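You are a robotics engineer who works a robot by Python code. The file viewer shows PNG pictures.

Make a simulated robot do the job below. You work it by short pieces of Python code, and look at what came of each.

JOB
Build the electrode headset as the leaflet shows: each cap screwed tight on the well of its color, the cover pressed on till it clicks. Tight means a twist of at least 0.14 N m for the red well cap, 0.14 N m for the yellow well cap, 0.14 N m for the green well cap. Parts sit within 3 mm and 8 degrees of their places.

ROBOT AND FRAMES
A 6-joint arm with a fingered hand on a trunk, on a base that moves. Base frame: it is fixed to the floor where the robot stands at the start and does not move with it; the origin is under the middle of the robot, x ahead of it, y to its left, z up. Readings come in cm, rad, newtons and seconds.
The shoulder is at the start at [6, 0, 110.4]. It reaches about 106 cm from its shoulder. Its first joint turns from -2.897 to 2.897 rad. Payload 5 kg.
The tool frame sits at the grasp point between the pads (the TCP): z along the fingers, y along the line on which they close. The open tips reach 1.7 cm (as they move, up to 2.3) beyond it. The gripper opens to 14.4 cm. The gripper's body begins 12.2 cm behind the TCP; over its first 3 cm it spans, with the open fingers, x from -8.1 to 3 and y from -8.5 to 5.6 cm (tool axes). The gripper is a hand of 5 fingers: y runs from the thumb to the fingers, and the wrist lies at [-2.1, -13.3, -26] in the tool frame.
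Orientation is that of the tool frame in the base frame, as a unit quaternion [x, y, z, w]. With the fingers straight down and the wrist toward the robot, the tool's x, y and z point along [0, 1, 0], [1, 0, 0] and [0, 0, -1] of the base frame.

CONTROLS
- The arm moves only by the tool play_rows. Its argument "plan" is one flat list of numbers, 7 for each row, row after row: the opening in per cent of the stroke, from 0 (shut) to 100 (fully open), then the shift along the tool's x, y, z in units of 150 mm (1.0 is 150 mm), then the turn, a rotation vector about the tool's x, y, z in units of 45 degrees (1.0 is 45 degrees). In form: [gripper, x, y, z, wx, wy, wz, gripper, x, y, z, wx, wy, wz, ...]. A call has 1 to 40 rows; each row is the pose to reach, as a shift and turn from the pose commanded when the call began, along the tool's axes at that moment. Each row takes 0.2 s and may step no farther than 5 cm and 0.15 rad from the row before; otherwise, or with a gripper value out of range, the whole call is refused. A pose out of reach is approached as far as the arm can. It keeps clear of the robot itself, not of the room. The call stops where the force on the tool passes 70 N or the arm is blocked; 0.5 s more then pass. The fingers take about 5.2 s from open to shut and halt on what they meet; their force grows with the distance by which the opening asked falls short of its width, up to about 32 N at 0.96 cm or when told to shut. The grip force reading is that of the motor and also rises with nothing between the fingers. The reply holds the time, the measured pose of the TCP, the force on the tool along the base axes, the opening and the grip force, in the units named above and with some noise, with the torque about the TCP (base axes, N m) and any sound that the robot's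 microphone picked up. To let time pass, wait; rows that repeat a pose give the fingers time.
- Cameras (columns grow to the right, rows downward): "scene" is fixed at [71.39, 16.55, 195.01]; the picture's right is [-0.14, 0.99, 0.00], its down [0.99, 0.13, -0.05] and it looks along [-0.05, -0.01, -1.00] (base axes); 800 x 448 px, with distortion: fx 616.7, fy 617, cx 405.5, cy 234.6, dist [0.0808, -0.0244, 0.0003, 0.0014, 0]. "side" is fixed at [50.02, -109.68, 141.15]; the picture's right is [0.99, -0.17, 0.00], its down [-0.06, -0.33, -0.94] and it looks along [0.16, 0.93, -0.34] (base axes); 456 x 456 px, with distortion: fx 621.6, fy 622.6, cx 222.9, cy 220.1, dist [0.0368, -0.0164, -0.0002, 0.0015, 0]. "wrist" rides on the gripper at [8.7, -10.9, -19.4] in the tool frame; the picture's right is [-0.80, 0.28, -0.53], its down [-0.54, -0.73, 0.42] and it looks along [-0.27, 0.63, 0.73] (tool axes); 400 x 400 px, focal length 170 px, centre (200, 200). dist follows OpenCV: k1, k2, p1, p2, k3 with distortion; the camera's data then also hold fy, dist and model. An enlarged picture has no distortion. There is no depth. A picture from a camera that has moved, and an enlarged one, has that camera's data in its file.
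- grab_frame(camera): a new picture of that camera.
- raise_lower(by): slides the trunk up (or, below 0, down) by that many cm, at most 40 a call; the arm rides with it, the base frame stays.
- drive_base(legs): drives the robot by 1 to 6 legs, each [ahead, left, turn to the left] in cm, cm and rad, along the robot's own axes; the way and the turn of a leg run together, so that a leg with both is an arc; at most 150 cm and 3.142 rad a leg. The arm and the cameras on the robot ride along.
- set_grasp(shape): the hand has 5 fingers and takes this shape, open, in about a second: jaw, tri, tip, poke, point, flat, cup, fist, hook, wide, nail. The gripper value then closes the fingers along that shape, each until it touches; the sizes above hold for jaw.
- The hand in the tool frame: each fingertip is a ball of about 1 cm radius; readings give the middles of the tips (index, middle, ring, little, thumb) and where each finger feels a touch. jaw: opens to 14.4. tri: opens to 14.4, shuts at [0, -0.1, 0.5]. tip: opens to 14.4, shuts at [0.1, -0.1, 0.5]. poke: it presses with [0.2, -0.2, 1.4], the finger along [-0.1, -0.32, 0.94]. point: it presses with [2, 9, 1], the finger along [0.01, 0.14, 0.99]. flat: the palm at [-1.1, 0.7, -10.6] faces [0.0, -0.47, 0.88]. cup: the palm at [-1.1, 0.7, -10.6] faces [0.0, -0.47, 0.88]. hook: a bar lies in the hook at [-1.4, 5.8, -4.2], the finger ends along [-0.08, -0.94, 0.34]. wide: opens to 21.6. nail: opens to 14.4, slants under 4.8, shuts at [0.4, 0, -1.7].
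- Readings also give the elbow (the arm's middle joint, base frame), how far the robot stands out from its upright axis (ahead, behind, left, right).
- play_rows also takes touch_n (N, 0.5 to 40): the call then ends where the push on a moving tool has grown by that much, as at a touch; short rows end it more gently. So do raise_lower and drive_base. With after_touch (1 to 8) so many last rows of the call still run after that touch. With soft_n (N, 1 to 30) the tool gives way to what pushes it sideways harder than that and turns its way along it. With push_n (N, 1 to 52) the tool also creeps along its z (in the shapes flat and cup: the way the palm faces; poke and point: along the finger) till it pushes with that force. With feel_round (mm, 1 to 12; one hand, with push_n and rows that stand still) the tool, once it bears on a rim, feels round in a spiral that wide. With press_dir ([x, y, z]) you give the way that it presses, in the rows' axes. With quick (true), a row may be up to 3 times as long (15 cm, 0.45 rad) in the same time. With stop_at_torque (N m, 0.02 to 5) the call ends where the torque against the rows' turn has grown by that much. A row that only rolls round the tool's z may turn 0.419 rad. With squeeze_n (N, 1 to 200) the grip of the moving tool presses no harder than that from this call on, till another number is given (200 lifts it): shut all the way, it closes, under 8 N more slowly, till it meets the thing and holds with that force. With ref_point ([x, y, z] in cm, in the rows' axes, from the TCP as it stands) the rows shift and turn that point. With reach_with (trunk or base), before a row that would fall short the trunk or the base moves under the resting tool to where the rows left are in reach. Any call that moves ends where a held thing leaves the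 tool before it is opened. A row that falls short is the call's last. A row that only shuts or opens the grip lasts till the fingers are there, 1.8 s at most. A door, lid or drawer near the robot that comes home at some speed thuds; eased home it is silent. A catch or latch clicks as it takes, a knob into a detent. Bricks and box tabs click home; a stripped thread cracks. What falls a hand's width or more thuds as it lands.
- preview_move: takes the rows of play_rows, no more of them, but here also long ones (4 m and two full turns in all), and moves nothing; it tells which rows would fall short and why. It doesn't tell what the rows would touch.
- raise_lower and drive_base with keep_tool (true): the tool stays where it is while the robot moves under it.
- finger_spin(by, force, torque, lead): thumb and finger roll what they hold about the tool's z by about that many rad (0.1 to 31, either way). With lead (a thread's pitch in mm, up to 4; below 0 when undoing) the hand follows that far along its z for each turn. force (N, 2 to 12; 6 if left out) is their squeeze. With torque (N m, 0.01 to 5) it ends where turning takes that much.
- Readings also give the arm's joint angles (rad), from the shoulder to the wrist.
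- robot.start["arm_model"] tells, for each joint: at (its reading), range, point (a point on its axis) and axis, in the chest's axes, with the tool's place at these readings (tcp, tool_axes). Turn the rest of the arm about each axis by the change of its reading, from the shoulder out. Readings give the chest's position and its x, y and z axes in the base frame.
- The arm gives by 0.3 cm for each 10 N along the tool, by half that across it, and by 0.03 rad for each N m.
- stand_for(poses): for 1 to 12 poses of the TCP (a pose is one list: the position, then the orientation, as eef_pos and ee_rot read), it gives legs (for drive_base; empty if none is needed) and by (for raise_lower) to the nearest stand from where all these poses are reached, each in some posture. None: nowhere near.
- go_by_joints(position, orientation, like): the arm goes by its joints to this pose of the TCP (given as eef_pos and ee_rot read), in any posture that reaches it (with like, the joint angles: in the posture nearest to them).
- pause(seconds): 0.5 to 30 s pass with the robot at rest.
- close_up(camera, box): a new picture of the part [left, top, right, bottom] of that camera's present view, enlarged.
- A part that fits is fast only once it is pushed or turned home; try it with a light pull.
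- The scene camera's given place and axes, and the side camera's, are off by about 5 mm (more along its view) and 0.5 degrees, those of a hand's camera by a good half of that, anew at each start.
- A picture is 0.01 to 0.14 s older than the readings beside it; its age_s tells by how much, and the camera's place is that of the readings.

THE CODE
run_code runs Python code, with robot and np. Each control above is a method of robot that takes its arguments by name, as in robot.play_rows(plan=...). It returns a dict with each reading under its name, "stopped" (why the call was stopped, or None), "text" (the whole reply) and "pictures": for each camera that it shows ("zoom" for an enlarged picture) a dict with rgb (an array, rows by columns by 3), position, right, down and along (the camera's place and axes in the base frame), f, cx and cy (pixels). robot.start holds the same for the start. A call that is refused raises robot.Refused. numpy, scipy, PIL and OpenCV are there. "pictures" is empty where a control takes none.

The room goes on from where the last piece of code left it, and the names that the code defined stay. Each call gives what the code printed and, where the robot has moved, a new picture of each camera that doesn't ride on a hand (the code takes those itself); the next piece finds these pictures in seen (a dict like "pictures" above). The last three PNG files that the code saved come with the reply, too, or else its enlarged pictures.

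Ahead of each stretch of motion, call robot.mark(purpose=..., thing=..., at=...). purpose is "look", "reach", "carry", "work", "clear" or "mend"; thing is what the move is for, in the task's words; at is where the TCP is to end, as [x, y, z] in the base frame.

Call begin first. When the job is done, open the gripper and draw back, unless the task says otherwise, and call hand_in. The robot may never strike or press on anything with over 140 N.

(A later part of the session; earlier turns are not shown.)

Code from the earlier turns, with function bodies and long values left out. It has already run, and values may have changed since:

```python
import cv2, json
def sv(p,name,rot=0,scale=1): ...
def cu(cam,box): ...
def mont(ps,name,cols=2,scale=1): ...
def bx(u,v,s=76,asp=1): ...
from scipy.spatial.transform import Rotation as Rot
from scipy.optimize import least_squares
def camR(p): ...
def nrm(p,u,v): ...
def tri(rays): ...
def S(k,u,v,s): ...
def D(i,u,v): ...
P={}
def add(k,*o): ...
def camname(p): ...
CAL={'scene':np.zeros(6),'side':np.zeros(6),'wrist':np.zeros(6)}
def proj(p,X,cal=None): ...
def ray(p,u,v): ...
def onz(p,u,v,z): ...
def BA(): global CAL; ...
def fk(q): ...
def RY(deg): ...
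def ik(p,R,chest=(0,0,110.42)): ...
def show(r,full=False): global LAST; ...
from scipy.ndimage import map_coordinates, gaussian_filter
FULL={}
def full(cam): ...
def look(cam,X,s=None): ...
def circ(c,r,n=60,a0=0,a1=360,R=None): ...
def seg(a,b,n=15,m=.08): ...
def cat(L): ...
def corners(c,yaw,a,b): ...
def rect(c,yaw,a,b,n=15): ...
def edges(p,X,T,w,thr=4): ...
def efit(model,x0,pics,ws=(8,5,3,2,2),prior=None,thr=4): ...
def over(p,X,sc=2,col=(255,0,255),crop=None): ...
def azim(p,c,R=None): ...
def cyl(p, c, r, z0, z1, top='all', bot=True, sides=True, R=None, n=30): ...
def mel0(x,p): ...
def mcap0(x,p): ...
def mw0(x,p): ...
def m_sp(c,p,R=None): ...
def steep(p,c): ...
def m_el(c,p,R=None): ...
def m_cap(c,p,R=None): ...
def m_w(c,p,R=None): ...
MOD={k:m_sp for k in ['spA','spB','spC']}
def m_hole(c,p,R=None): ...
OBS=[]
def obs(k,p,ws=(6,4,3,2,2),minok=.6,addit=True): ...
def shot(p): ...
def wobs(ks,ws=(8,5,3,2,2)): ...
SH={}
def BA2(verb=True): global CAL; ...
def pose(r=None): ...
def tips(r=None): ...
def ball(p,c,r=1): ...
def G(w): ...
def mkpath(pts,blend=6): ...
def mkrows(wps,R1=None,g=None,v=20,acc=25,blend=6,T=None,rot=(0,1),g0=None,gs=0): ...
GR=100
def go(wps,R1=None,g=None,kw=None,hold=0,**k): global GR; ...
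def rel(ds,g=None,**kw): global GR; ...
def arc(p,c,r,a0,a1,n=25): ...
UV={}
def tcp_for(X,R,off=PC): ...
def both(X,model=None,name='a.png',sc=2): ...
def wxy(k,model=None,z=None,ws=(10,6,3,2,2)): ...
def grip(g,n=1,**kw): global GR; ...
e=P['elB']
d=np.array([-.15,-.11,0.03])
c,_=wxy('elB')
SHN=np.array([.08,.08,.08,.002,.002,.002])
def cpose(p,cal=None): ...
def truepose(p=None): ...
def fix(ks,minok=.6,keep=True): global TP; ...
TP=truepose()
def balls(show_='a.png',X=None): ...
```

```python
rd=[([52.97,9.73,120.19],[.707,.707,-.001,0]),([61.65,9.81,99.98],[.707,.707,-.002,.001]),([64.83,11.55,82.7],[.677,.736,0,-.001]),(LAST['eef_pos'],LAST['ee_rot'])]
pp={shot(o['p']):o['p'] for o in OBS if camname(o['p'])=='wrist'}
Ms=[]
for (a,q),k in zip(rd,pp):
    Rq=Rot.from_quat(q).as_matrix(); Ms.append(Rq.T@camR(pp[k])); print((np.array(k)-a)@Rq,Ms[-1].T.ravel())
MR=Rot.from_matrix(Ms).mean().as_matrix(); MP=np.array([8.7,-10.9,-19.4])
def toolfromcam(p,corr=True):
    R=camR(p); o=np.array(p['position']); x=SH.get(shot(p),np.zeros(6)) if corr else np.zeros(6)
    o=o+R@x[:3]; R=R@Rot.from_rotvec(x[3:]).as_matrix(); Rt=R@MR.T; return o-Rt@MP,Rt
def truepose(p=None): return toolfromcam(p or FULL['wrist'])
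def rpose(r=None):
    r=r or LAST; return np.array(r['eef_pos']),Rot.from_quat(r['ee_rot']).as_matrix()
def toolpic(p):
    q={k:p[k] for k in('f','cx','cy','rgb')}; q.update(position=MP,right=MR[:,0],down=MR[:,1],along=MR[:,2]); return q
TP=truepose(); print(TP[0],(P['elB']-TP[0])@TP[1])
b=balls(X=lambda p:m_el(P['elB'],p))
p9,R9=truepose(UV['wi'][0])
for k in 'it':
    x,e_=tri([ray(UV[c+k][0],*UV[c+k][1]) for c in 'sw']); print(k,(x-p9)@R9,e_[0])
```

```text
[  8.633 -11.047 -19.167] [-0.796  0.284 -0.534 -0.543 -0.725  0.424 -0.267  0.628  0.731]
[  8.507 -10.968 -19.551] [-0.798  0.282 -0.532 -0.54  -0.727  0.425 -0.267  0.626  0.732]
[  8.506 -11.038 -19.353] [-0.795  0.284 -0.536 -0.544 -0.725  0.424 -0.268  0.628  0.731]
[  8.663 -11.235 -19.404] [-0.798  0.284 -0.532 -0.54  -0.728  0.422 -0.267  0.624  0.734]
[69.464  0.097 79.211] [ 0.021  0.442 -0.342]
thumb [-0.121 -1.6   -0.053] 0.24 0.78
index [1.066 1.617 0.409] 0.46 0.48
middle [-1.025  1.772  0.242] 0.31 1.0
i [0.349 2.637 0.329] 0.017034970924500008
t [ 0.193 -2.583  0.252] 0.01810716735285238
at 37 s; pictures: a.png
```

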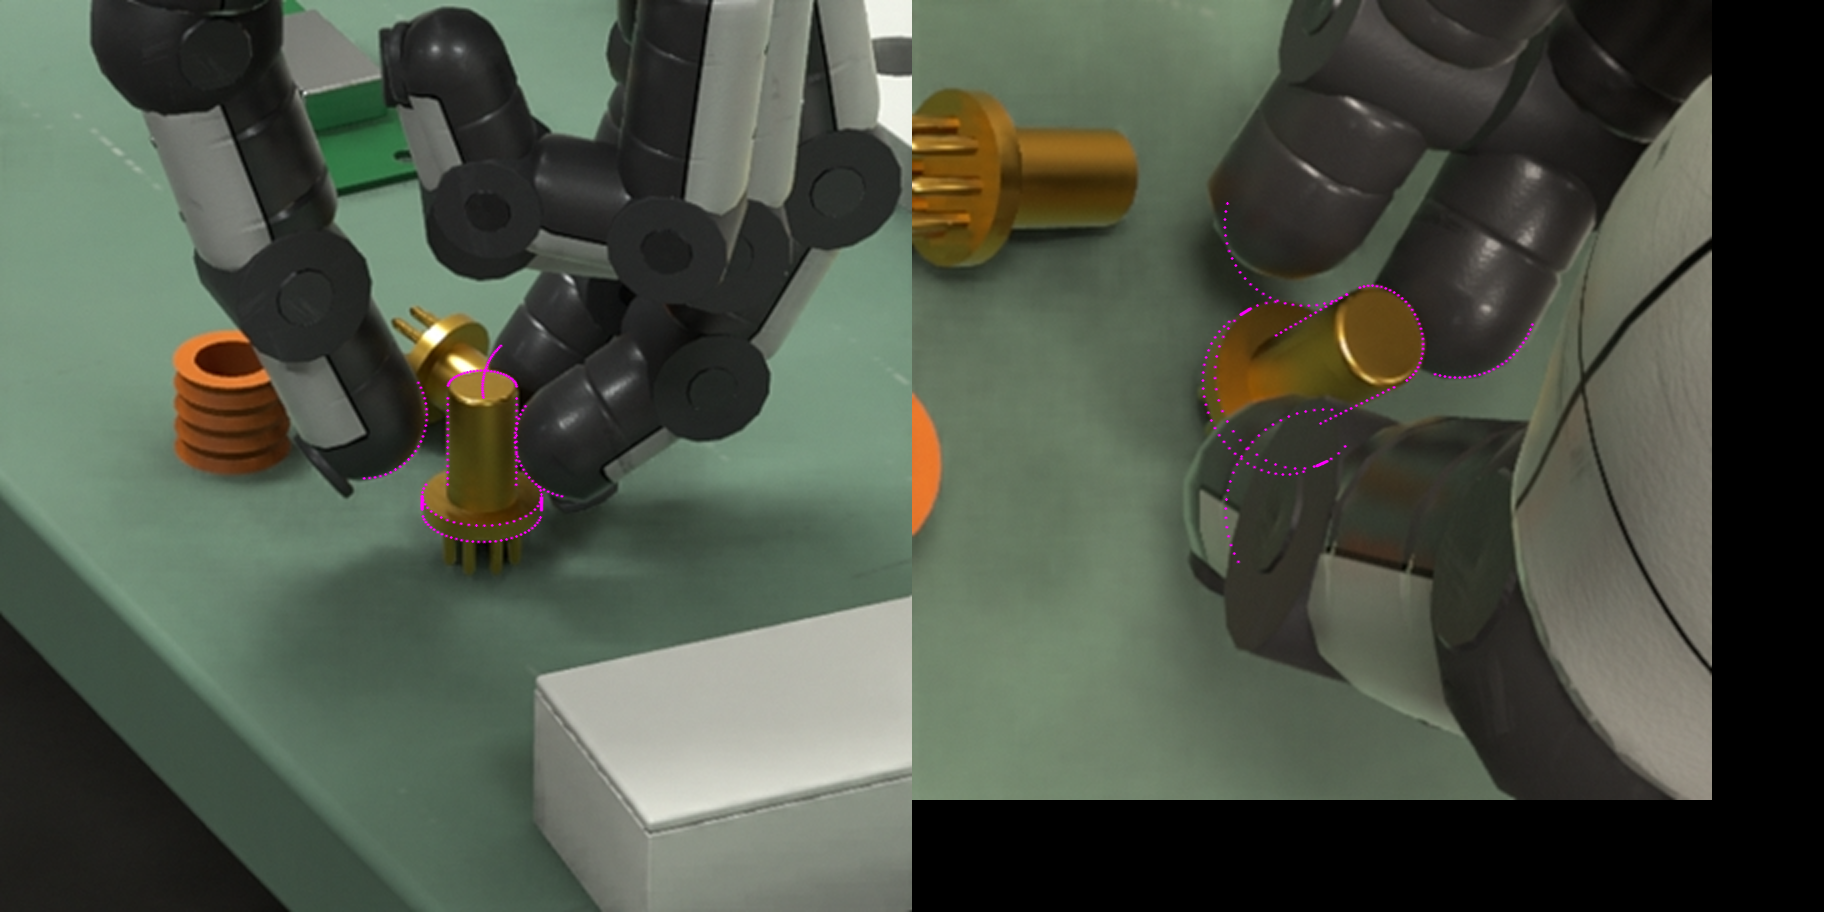

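```python
MP=np.array([8.53,-11.04,-19.39])
TIES=[(toolpic(UV['w'+k][0]),UV['w'+k][1],(tri([ray(UV[c+k][0],*UV[c+k][1]) for c in 'sw'])[0]-truepose(UV['wi'][0])[0])@R9,1.) for k in 'it']
def rawproj(Xt): 
    q=toolpic(FULL['wrist']); return q,proj(q,Xt,CAL),np.array(Xt,float),.3
TIES+=[rawproj([10,0,0]),rawproj([-10,0,-10])]
EST=truepose()
def pose(r=None): return EST
def play(rows,**kw):
    global EST
    rows=np.array(rows,float); r=show(robot.play_rows(plan=[float(x) for x in rows.ravel()],**kw))
    p0,Rc=EST; dr=(p0+Rc@rows[-1,1:4]*15,Rc@Rot.from_rotvec(rows[-1,4:]*np.pi/4).as_matrix())
    if r['stopped'] or 'push_n' in kw or 'soft_n' in kw or np.linalg.norm(dr[0]-r['eef_pos'])>.6: sync()
    else: EST=dr
    return r
def sync():
    global EST
    a,Ra=rpose(); b,Rb=toolfromcam(full('wrist'),False); EST=((a+b)/2,Rot.from_matrix([Ra,Rb]).mean().as_matrix()); return EST
def go(wps,R1=None,g=None,kw=None,hold=0,**k):
    global GR
    if g is not None: GR=g
    rows=mkrows(wps,R1,GR,**k)
    if hold: rows=np.vstack([rows]+[rows[-1:]]*hold)
    return play(rows,**(kw or {}))
def rel(ds,g=None,**kw):
    global GR
    gs=np.broadcast_to(GR if g is None else g,(len(ds),)); GR=float(gs[-1])
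    return play([[a,*(np.asarray(d,float)@EST[1]/15),0,0,0] for a,d in zip(gs,ds)],**kw)
def fix(ks,minok=.6,keep=True):
    global EST
    n0=len(OBS); out=[]; W=full('wrist')
    for k in ks:
        uv=proj(W,P[k])
        if uv.min()<4 or uv.max()>396 or (P[k]-W['position'])@W['along']<0: continue
        o=obs(k,look('wrist',P[k]),ws=(12,8,5,3,2,2),minok=minok)
        if o and not o[-1]: out.append((k,*o[3:5]))
    O=OBS[n0:]; key=shot(O[-1]['p'])
    def res(x):
        return np.r_[np.concatenate([(proj(o['p'],P[o['k']],{'wrist':CAL['wrist']+x})-o['uv'])/.5 for o in O]),x/SHN]
    s=least_squares(res,np.zeros(6),loss='soft_l1',f_scale=1.5,x_scale=SHN); r=res(s.x)[:-6].reshape(-1,2)*.5
    for o in O: SH[shot(o['p'])]=s.x
    SH[shot(FULL['wrist'])]=s.x
    del OBS[n0:]
    if keep: OBS.extend([o for o,e in zip(O,r) if np.linalg.norm(e)<3])
    old=EST; EST=truepose(O[-1]['p'])
    print('fix',{o['k']:round(float(np.linalg.norm(e)),1) for o,e in zip(O,r)},'bad',out,'\n   true',EST[0],'-plan',EST[0]-old[0],'-read',EST[0]-rpose()[0],'-cam',EST[0]-toolfromcam(W,False)[0],'drot',Rot.from_matrix(EST[1]@old[1].T).as_rotvec()*1e3)
    return EST
print((P['elB']-EST[0])@EST[1])
d=np.array([.04,-.15,0.03])
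rel([d*.6,d,d,d],[GR,GR,GR,0],squeeze_n=4); print(LAST['text'])
fix(['spB','board','shield','h1','h2','h3'])
ps=both(P['elB']-[0,0,1],lambda p:m_el(P['elB'],p))
```

```text
[-0.149  0.302 -0.332]
t 39.2 pos [69.67, 0.08, 79.27] rot [0.704, 0.71, 0.002, -0.003] F [-0.3, 1.0, 0.6] T [0.0, -0.01, 0.03] w 0.19 gf 2.8 stop None ['mean force: [-0.02, 0.04, 0.26]', 'touch: [[0.52, 0.67, 0.57], [-0.48, 0.51, 0.59], -, -, [0.1, -0.27, 0.44]]', "joints allow a turn about the tool's z of: [0.0, 0.0]"]
clock: 39.2
eef_pos: [69.67, 0.08, 79.27]
ee_rot: [0.704, 0.71, 0.002, -0.003]
ft_force: [-0.3, 1.0, 0.6]
mean force: [-0.02, 0.04, 0.26]
wrist_torque: [0.0, -0.01, 0.03]
grip_width: 0.19
gripper_force: 2.8
shape: tri
fingertips: [[1.34, 1.23, 0.58], [-1.24, 1.07, 0.56], [-3.41, -1.01, -8.22], [-5.22, -1.1, -9.29], [0.11, -1.25, 0.45]]
touch: [[0.52, 0.67, 0.57], [-0.48, 0.51, 0.59], -, -, [0.1, -0.27, 0.44]]
joint angles: [0.058, 0.049, 0.0, 2.128, 0.045, 0.377, -0.278]
elbow: [20.28, -0.18, 125.52]
joints allow a turn about the tool's z of: [0.0, 0.0]
trunk travel left (down, up): [-31.3, 27.7]
robot x, y, heading: [8.74, 0.16, 0.001]
stands out: [67.7, 31.9, 31.9, 31.9]
chest position: [8.88, 0.05, 90.34]
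chest axes: [[1.0, 0.0, -0.0007], [0.0, 1.0, -0.0004], [0.0007, 0.0004, 1.0]]
fix {'spB': 0.1, 'shield': 0.5, 'h1': 0.1, 'h2': 0.2, 'h3': 0.4} bad [('board', 0.48, 0.57)] 
   true [69.603  0.132 79.373] -plan [-0.04   0.014  0.12 ] -read [-0.067  0.052  0.103] -cam [-0.065 -0.164  0.047] drot [-2.585  0.725 -0.441]
at 39 s; pictures: scene, side, a.png
```

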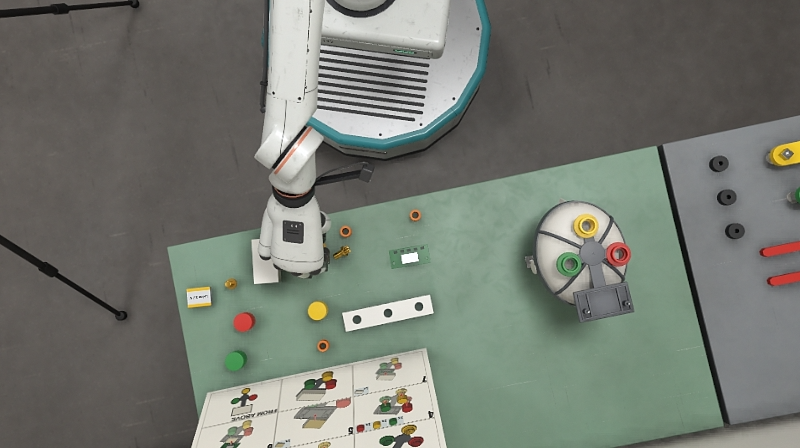

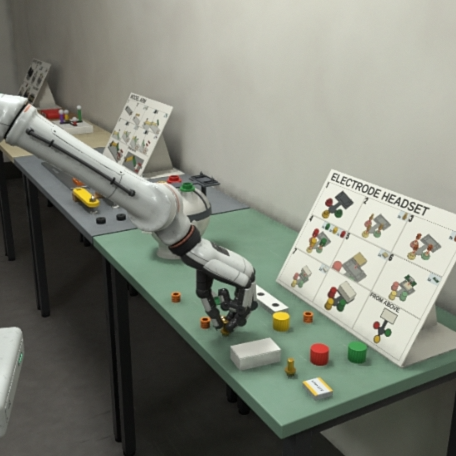

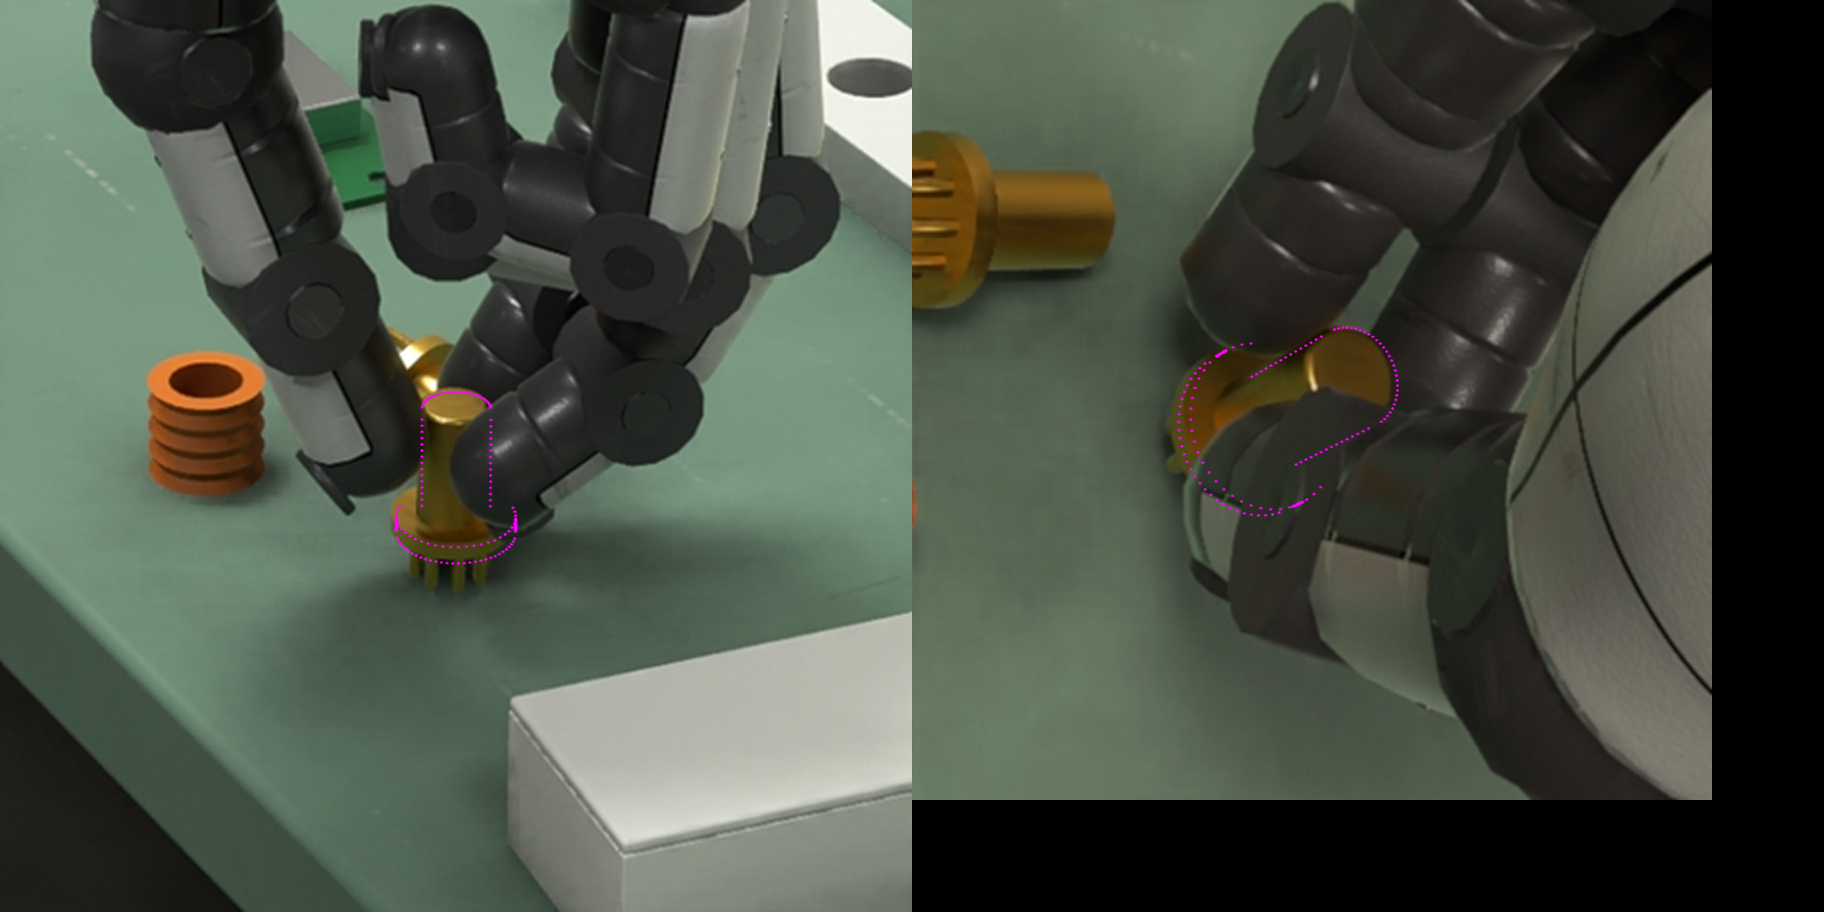

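```python
def cmask(p,col):
    key='_m'+col
    if key not in p:
        h=cv2.cvtColor(np.ascontiguousarray(p['rgb'].astype(np.uint8)),cv2.COLOR_RGB2HSV).astype(int); H,S_,V=h[...,0]*2,h[...,1],h[...,2]
        p[key]={'gold':(H>18)&(H<70)&(S_>140)&(V>35),'orange':(H<38)&(S_>140)&(V>30),'red':((H<15)|(H>340))&(S_>130)&(V>45),'yellow':(H>35)&(H<70)&(S_>150)&(V>60),'green':(H>100)&(H<165)&(S_>125)&(V>35),'white':(S_<50)&(V>95),'any':V>=0}[col]
    return p[key]
COL=None
def edges(p,X,T,w,thr=4):
    if '_g' not in p: p['_g']=gaussian_filter(p['rgb'].astype(float),(.6,.6,0))
    uv=proj(p,X); t=proj(p,X+.01*T)-uv; t/=np.linalg.norm(t,axis=1)[:,None]+1e-12; n=np.c_[-t[:,1],t[:,0]]
    s=np.arange(-w-1,w+1.01,.25); Q=uv[:,None]+s[None,:,None]*n[:,None]
    sm=lambda Q:np.stack([map_coordinates(p['_g'][...,c],[Q[...,1]-.5,Q[...,0]-.5],order=1,mode='nearest') for c in range(3)],-1)
    I=sm(Q); G=np.linalg.norm(I[:,8:]-I[:,:-8],axis=2)/2; ss=s[4:-4]; Qc=Q[:,4:-4]
    Gt=np.linalg.norm(sm(Qc+t[:,None])-sm(Qc-t[:,None]),axis=2)/2
    lm=np.zeros_like(G,bool); lm[:,1:-1]=(G[:,1:-1]>=G[:,2:])&(G[:,1:-1]>=G[:,:-2]); lm&=Gt<.4*G+1
    if COL:
        M=cmask(p,COL).astype(float); mm=lambda Q:map_coordinates(M,[Q[...,1]-.5,Q[...,0]-.5],order=1,mode='nearest')>.5
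        lm&=mm(Qc+2.5*n[:,None])|mm(Qc-2.5*n[:,None])
    Gw=G*np.exp(-.5*(ss/(w*.9))**2); i=np.argmax(Gw*lm,1); ar=np.arange(len(i)); g=(G*lm)[ar,i]
    j=np.clip(i,1,len(ss)-2); den=G[ar,j-1]-2*G[ar,j]+G[ar,j+1]; sub=np.clip(.5*(G[ar,j-1]-G[ar,j+1])/np.minimum(den,-1e-6),-.5,.5)*.25
    H,Wd=p['rgb'].shape[:2]
    ok=(g>thr)&(uv[:,0]>2)&(uv[:,1]>2)&(uv[:,0]<Wd-2)&(uv[:,1]<H-2)
    return uv+(ss[i]+sub)[:,None]*n,n,ok
def tiltR(a): return Rot.from_rotvec([-a[1],a[0],0]).as_matrix()   # axis leans toward (+x,+y)
def held(model,col,c0,a0=(0,0),h=1.5,name='a.png',ws=(10,7,5,3,2,2),pr=(.5,.2),cams=('side','wrist')):
    global COL,HP
    ps=[look(c,np.asarray(c0)-[0,0,h]) for c in cams]; COL=col; HP=ps
    m=lambda x,p:model(x[:3],p,tiltR(x[3:]))
    try:
        x,e,ok=efit(m,np.r_[c0,a0],ps,ws=ws,prior=np.array([pr[0]]*3+[pr[1]]*2),thr=2.5)
        ims=[]
        for p in ps:
            X,T=m(x,p); o=edges(p,X,T,1.5,2.5)[2]; ims.append(over(p,X[o] if o.any() else X,4,crop=800))
    finally: COL=None
    mont(ims,name,len(ims)); ax=tiltR(x[3:])[:,2]
    print('top',x[:3],'lean deg',np.degrees(x[3:]),'e',round(e,2),round(ok,2),'| tool',(x[:3]-EST[0])@EST[1],ax@EST[1]); return x[:3],ax
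c,ax=held(m_el,'gold',P['elB'])
```

```text
top [69.853  0.196 79.581] lean deg [ 0.258 -0.895] e 0.22 0.5 | tool [ 0.063  0.25  -0.209] [-0.011  0.002 -1.   ]
at 39 s; pictures: a.png
```

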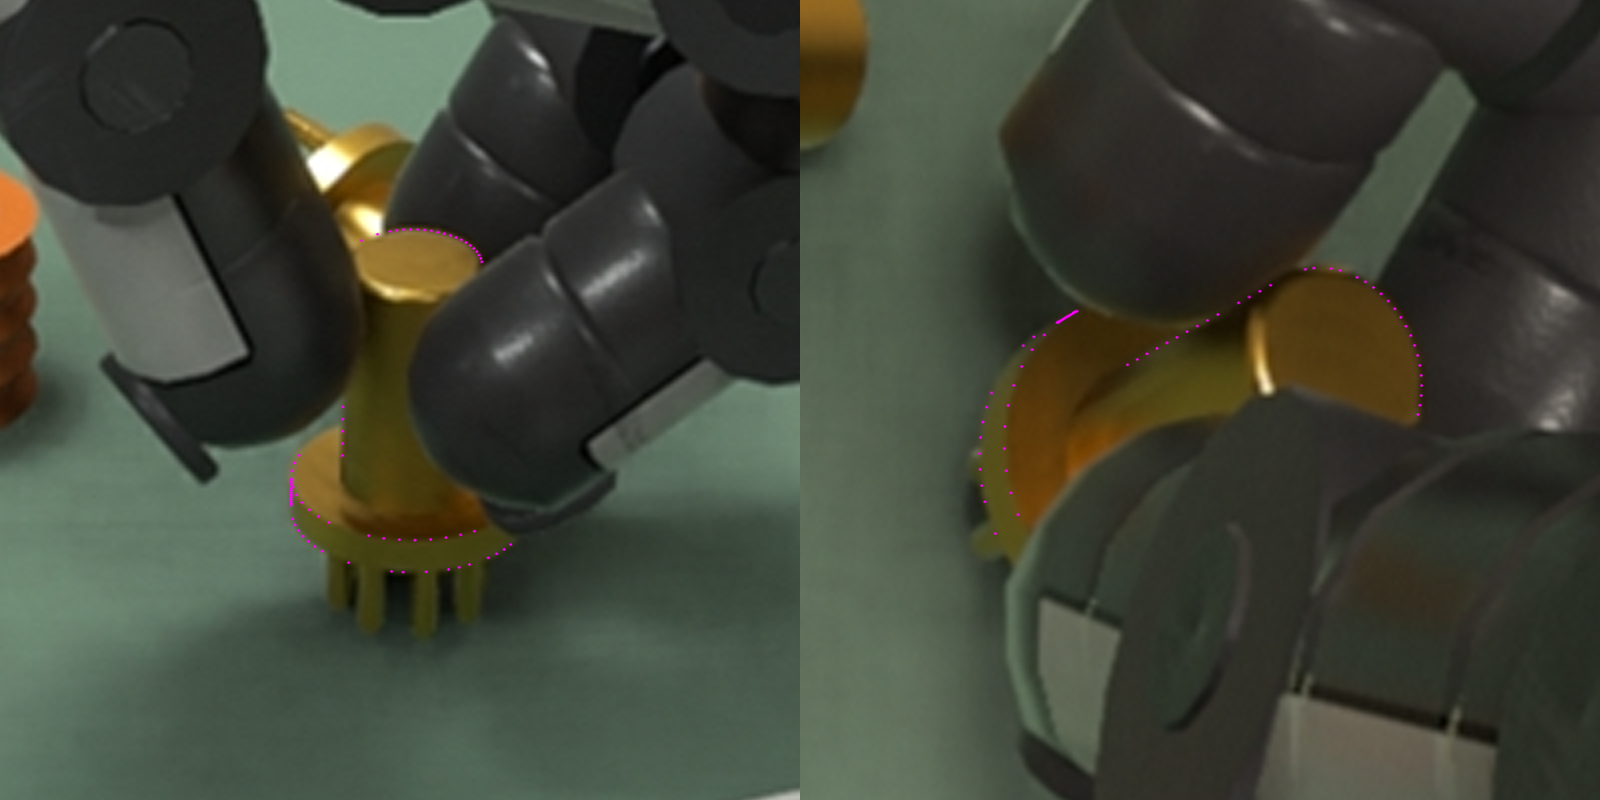

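```python
OFF=(c-EST[0])@EST[1]; AX=ax@EST[1]
R=RY(20); w=P['wR']; hov=tcp_for(w+[0,0,3.3+1.0],R,OFF); p0=EST[0]
wps=[p0+[0,0,14],np.array([65,28,106]),hov+[0,0,5.5],hov]
rows=mkrows(wps,R,0,v=22,acc=25,blend=9,rot=(.1,.85)); print(len(rows),robot.preview_move(plan=[float(x) for x in rows.ravel()])['text'])
robot.mark(purpose='carry',thing='electrode',at=(hov-[0,0,2.8]).tolist())
play(rows); print(LAST['fingertips'])
fix(['wY','wG','wR','rim','spA','shield','h3'],minok=.45)
c,ax=held(m_el,'gold',EST[0]+EST[1]@OFF); sv(FULL['wrist'],'b.png',scale=2); sv(look('wrist',P['wR'],130),'c.png',scale=2.5)
```

```text
20 every row is in reach
fingertips at the last pose, as now bent (base frame): [[65.5, 51.7, 99.5], [66.1, 49.3, 99.5], [65.0, 46.4, 108.4], [65.5, 44.8, 109.3], [63.5, 49.7, 99.7]]
t 43.7 pos [64.74, 49.85, 99.95] rot [0.576, 0.818, 0.0, 0.002] F [0.1, 0.8, 0.8] T [-0.02, 0.03, 0.01] w 0.33 gf 3.9 stop None ['touch: [[0.51, 0.57, 0.5], [-0.66, 0.53, 0.47], -, -, [-0.04, -0.18, 0.37]]', "joints allow a turn about the tool's z of: [0.873, -1.571]"]
[[1.19, 0.99, 0.48], [-1.34, 0.84, 0.51], [-3.47, -0.75, -8.84], [-5.21, -1.03, -9.52], [0.0, -1.19, 0.39]]
fix {'wR': 0.1, 'spA': 0.4, 'shield': 0.4, 'h3': 0.1} bad [('wY', 0.65, 0.6), ('wG', 0.38, 0.19), ('rim', 0.38, 0.22)] 
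   true [ 64.65   49.759 100.05 ] -plan [ 0.038 -0.355 -0.206] -read [-0.09  -0.091  0.1  ] -cam [ 0.038 -0.307  0.026] drot [-4.15  -2.476 -6.054]
top [ 64.962  49.846 100.218] lean deg [2.024 1.199] e 0.21 0.45 | tool [-0.024  0.322 -0.168] [ 0.003  0.041 -0.999]
at 44 s; pictures: scene, side, a.png, b.png, c.png
```

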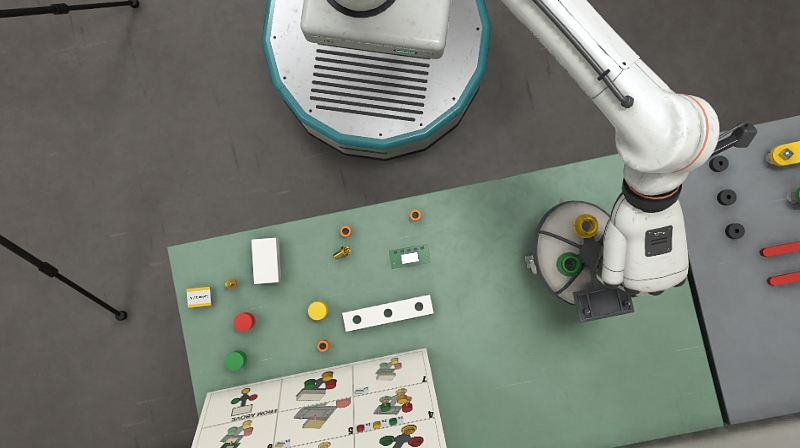

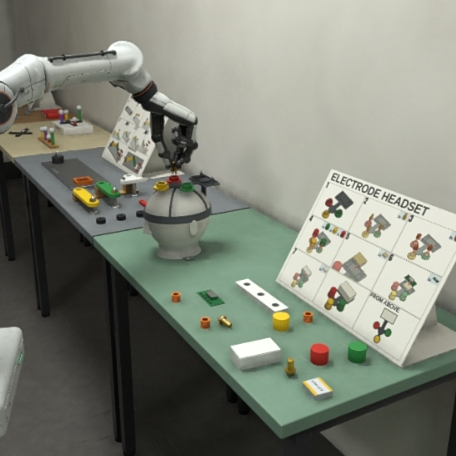

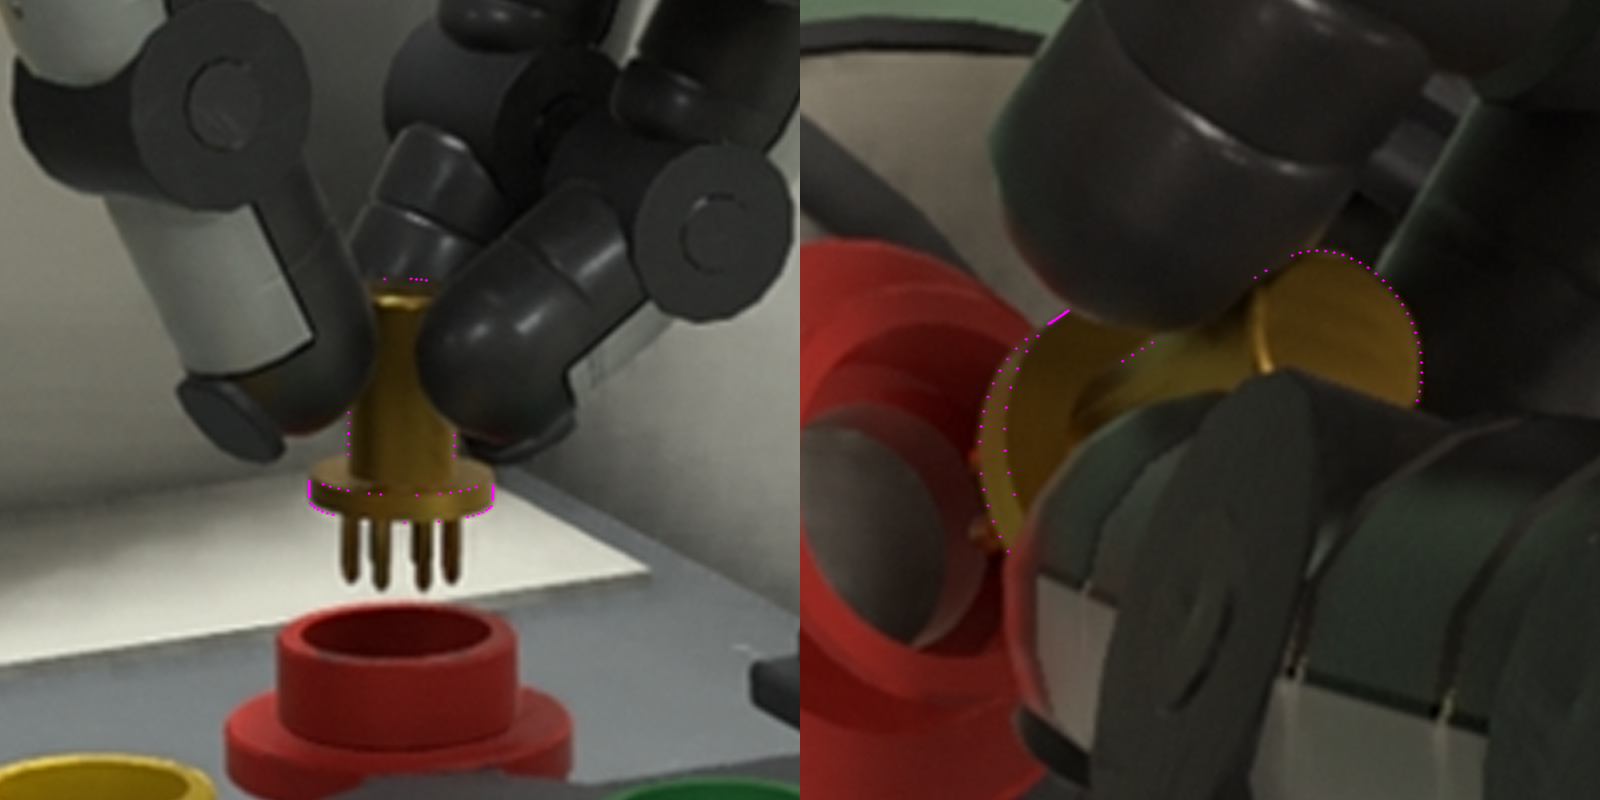

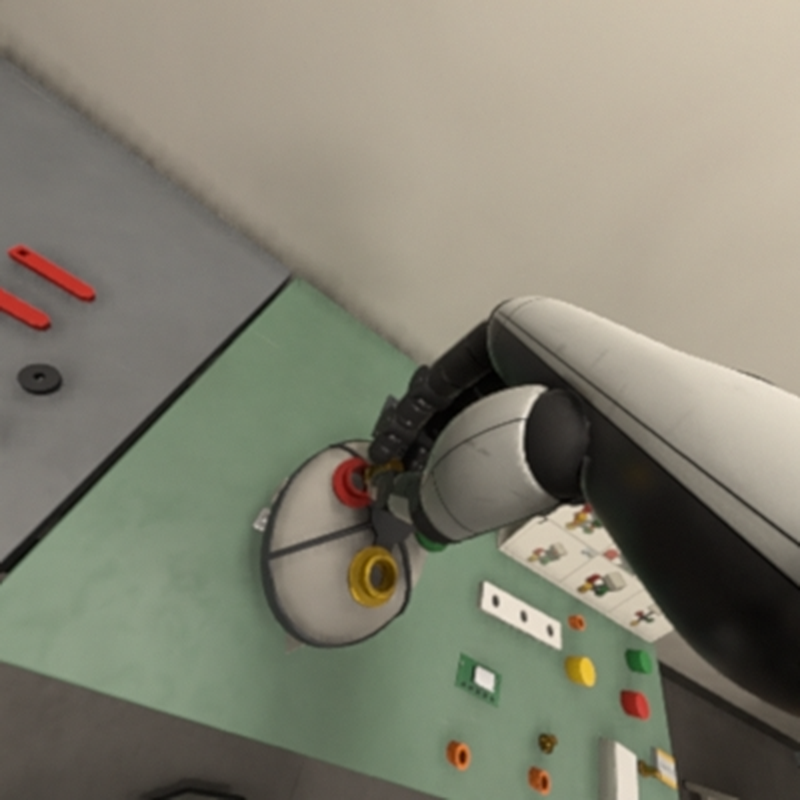

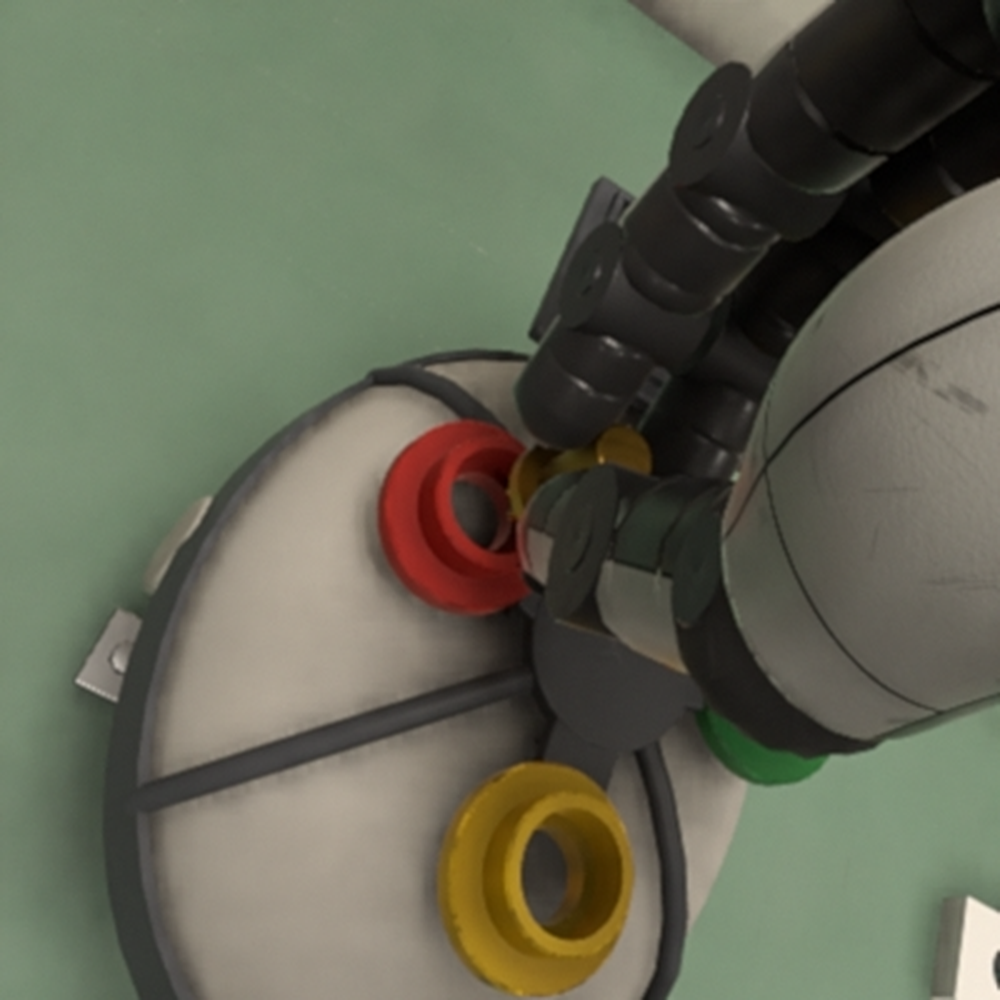

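```python
def m_w(c,p,R=None):
    if camname(p)=='wrist':
        return cat([circ(c,1.068),cyl(p,c,1.344,-1.06,-.03,'far',False,False),cyl(p,c,1.943,-1.55,-1.06,None,True,True),cyl(p,c,1.943,-1.56,-1.08,'far',False,False,n=10)])
    return cat([circ(c,1.068),cyl(p,c,1.344,-1.06,-.03,'far',False),cyl(p,c,1.943,-1.56,-1.06,None,True,True)]+([cyl(p,c,1.943,-1.56,-1.08,'far',False,False)] if steep(p,c) else []))
for k in ['wR','wY','wG']: MOD[k]=m_w
TAB=['spA','spB','spC','shield','h1','h2','h3','capY','capR','capG']
fix(['wY','wR']+TAB,minok=.45); s=BA2(); EST=truepose()
c,ax=held(m_el,'gold',c)
def align(c,ax,tgt,dz,tilt=1.):
    # pose that puts the point dz below the part's top at tgt with the axis upright
    rv=np.cross(ax,[0,0,1.]); D_=Rot.from_rotvec(rv/np.linalg.norm(rv)*np.arccos(ax[2])*tilt).as_matrix(); ref=c-ax*dz
    print('ref',ref,'to go',tgt-ref); return tgt+D_@(EST[0]-ref),D_@EST[1]
w=P['wR']; print(w); t,R=align(c,ax,w+[0,0,.25],2.42); OFF=(c-EST[0])@EST[1]
go([(t+EST[0])/2*[0,0,1]+t*[1,1,0],t],R,v=3,acc=5,blend=.4)
fix(['wY','wR']+TAB,minok=.4); c,ax=held(m_el,'gold',EST[0]+EST[1]@OFF); t,R=align(c,ax,w,2.42)
```

```text
fix {'wY': 0.3, 'wR': 0.3, 'spA': 0.2, 'spB': 0.1, 'spC': 0.1, 'shield': 0.5, 'h1': 0.1, 'h2': 0.1, 'h3': 0.2, 'capY': 0.3, 'capR': 0.1, 'capG': 0.2} bad [] 
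   true [ 64.677  49.757 100.017] -plan [ 0.026 -0.002 -0.033] -read [-0.063 -0.093  0.067] -cam [ 0.064 -0.308 -0.007] drot [-0.527  0.892  0.128]
rms 0.73 sd [0.08  0.092 0.084] moved [ 0.113 -0.004 -0.116] [-0.014  0.132 -0.062] wrist [ 0.051  0.028  0.489  0.71  -0.346 -2.657]
top [ 64.969  50.015 100.156] lean deg [2.243 1.613] e 0.23 0.44 | tool [-0.024  0.348 -0.141] [ 0.009  0.047 -0.999]
[64.822 50.415 96.104]
ref [64.874 49.946 97.739] to go [-0.052  0.468 -1.384]
t 45.1 pos [64.75, 50.44, 98.69] rot [0.576, 0.817, 0.022, 0.011] F [0.0, -0.6, -0.5] T [-0.02, 0.01, 0.02] w 0.14 gf 3.5 stop None ['touch: [[0.35, 0.55, 0.51], [-0.59, 0.52, 0.63], -, -, [0.03, -0.27, 0.58]]', "joints allow a turn about the tool's z of: [1.047, -1.571]"]
fix {'wY': 0.1, 'wR': 0.1, 'spA': 0.1, 'spC': 0.1, 'shield': 0.2, 'h1': 0.0, 'h2': 0.1, 'h3': 0.2, 'capY': 0.1, 'capR': 0.1, 'capG': 0.2} bad [] 
   true [64.515 50.555 98.646] -plan [0.022 0.231 0.028] -read [-0.235  0.115 -0.044] -cam [ 0.052 -0.175  0.07 ] drot [-0.802 -1.69  -0.189]
top [64.822 50.599 98.755] lean deg [ 1.797 -2.925] e 0.22 0.48 | tool [-0.061  0.308 -0.095] [-0.051  0.06  -0.997]
ref [64.746 50.723 96.339] to go [ 0.077 -0.308 -0.235]
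at 45 s; pictures: scene, side, a.png
```

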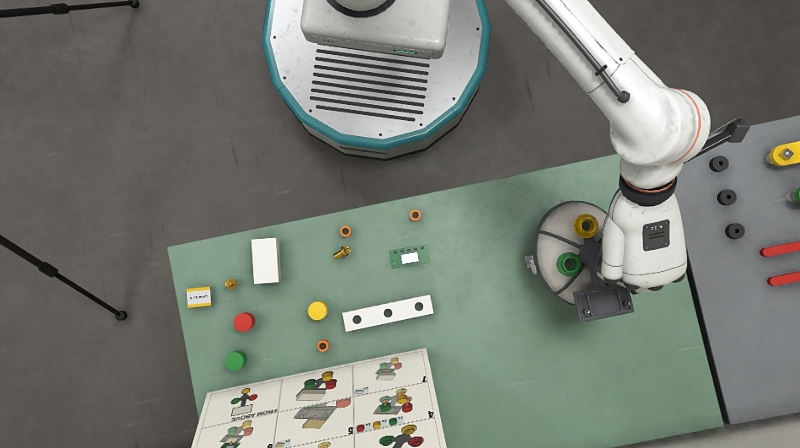

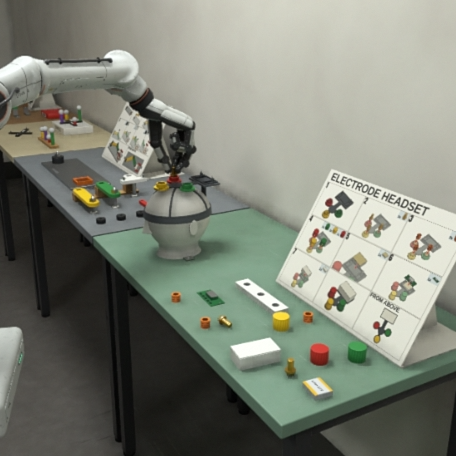

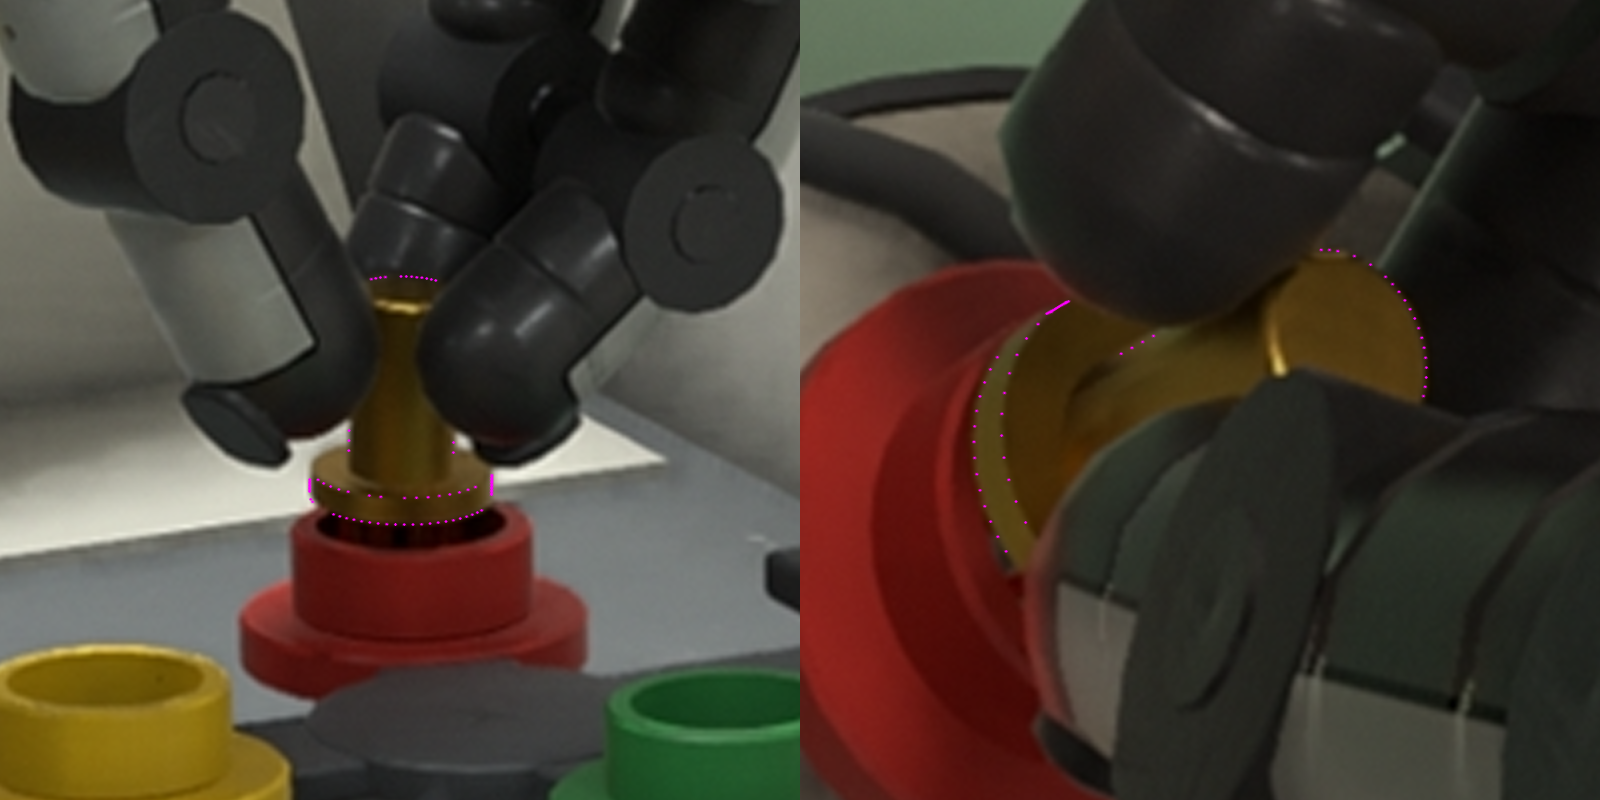

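```python
t,R=align(c,ax,w+[0,0.04,.12],2.42,tilt=.5); OFF=(c-EST[0])@EST[1]
go([t],R,T=.8); print(LAST['joint angles'])
fix(['wY','wR']+TAB,minok=.4); c,ax=held(m_el,'gold',EST[0]+EST[1]@OFF); t,R=align(c,ax,w,2.42)
```

```text
ref [64.746 50.723 96.339] to go [ 0.077 -0.268 -0.115]
t 46.4 pos [64.62, 50.44, 98.56] rot [0.576, 0.817, 0.015, 0.022] F [-0.9, 0.5, -0.1] T [-0.06, -0.06, 0.01] w 0.11 gf 4.1 stop None ['touch: [[0.52, 0.59, 0.45], [-0.6, 0.47, 0.56], -, -, [-0.02, -0.3, 0.56]]', "joints allow a turn about the tool's z of: [1.047, -1.571]"]
[-0.874, 0.349, 0.0, 1.274, -0.728, 1.105, 0.377]
fix {'wY': 0.2, 'wR': 0.1, 'spA': 0.1, 'spC': 0.0, 'shield': 0.5, 'h1': 0.0, 'h2': 0.1, 'h3': 0.2, 'capY': 0.2, 'capR': 0.1, 'capG': 0.2} bad [] 
   true [64.661 50.39  98.468] -plan [ 0.105  0.045 -0.063] -read [ 0.041 -0.05  -0.092] -cam [ 0.024 -0.083 -0.004] drot [6.065 5.111 0.13 ]
top [64.957 50.467 98.6  ] lean deg [ 0.    -0.864] e 0.24 0.39 | tool [-0.03   0.311 -0.116] [-0.029  0.046 -0.999]
ref [64.957 50.503 96.18 ] to go [-0.135 -0.089 -0.076]
at 46 s; pictures: scene, side, a.png
```

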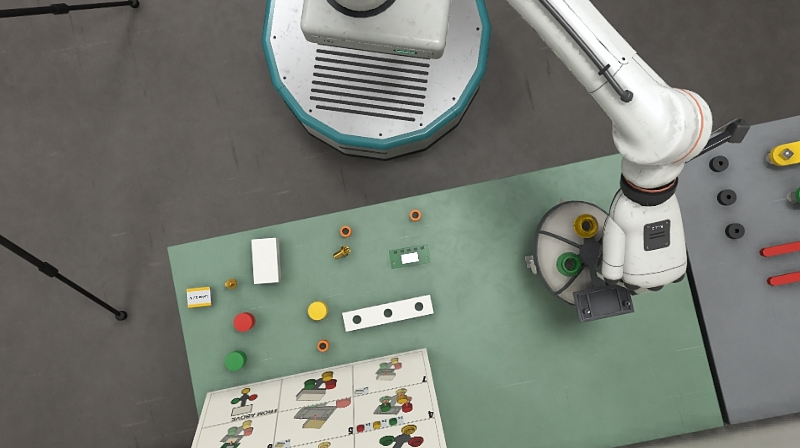

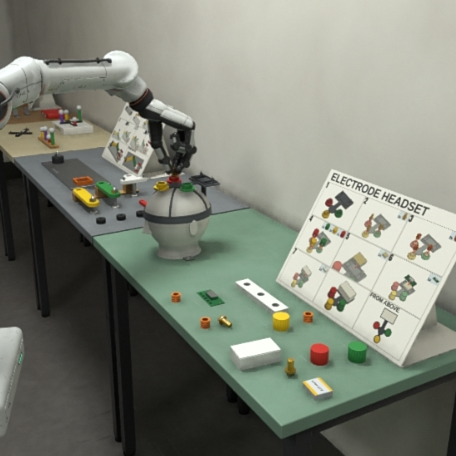

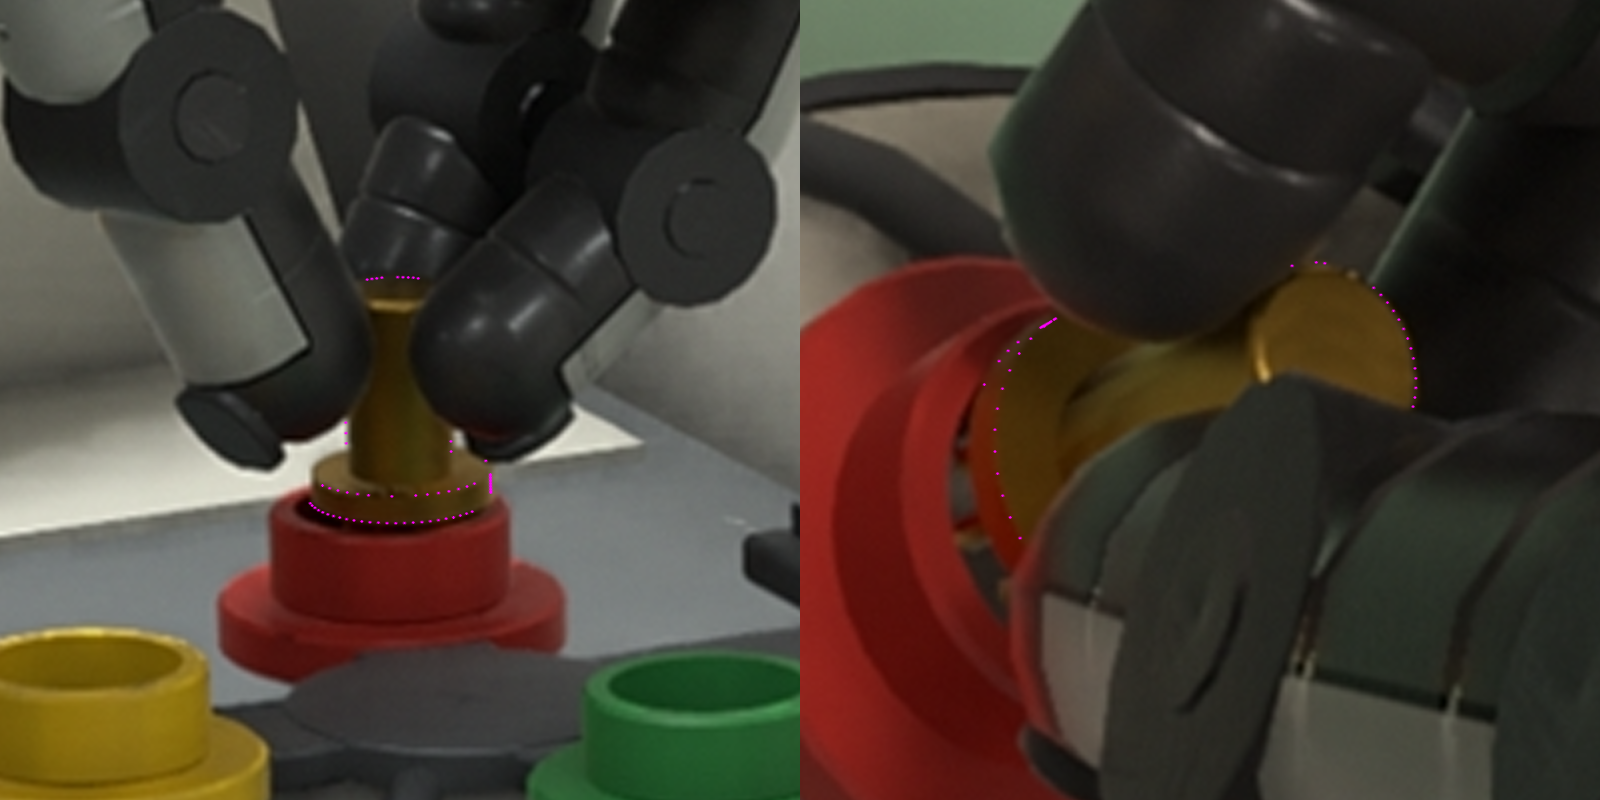

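```python
OFF=(c-EST[0])@EST[1]; d=np.array([-.11,-.07,0])
rel([d*.5,d,d+[0,0,-.08],d+[0,0,-.18],d+[0,0,-.3]],touch_n=2.5); print(LAST['joint angles'])
fix(['wY','wR']+TAB,minok=.4); c,ax=held(m_el,'gold',EST[0]+EST[1]@OFF); t,R=align(c,ax,w,2.42)
```

```text
t 47.7 pos [64.52, 50.31, 98.33] rot [0.576, 0.817, 0.015, 0.023] F [-0.7, -0.7, 0.5] T [-0.01, -0.02, 0.02] w 0.11 gf 4.1 stop None ['touch: [[0.5, 0.6, 0.49], [-0.61, 0.5, 0.73], -, -, [0.02, -0.27, 0.56]]', "joints allow a turn about the tool's z of: [1.047, -1.571]"]
[-0.876, 0.346, 0.0, 1.285, -0.731, 1.098, 0.384]
fix {'wY': 0.0, 'wR': 0.2, 'spA': 0.0, 'spC': 0.1, 'shield': 0.3, 'h1': 0.1, 'h2': 0.1, 'h3': 0.2, 'capY': 0.1, 'capR': 0.1, 'capG': 0.3} bad [] 
   true [64.465 50.36  98.293] -plan [-0.086  0.04   0.125] -read [-0.055  0.05  -0.037] -cam [-0.076 -0.159 -0.055] drot [-6.947 -1.356  0.178]
top [64.758 50.443 98.424] lean deg [-1.082 -0.998] e 0.31 0.29 | tool [-0.024  0.31  -0.115] [-0.032  0.027 -0.999]
ref [64.804 50.486 96.005] to go [ 0.019 -0.071  0.099]
at 48 s; pictures: scene, side, a.png
```

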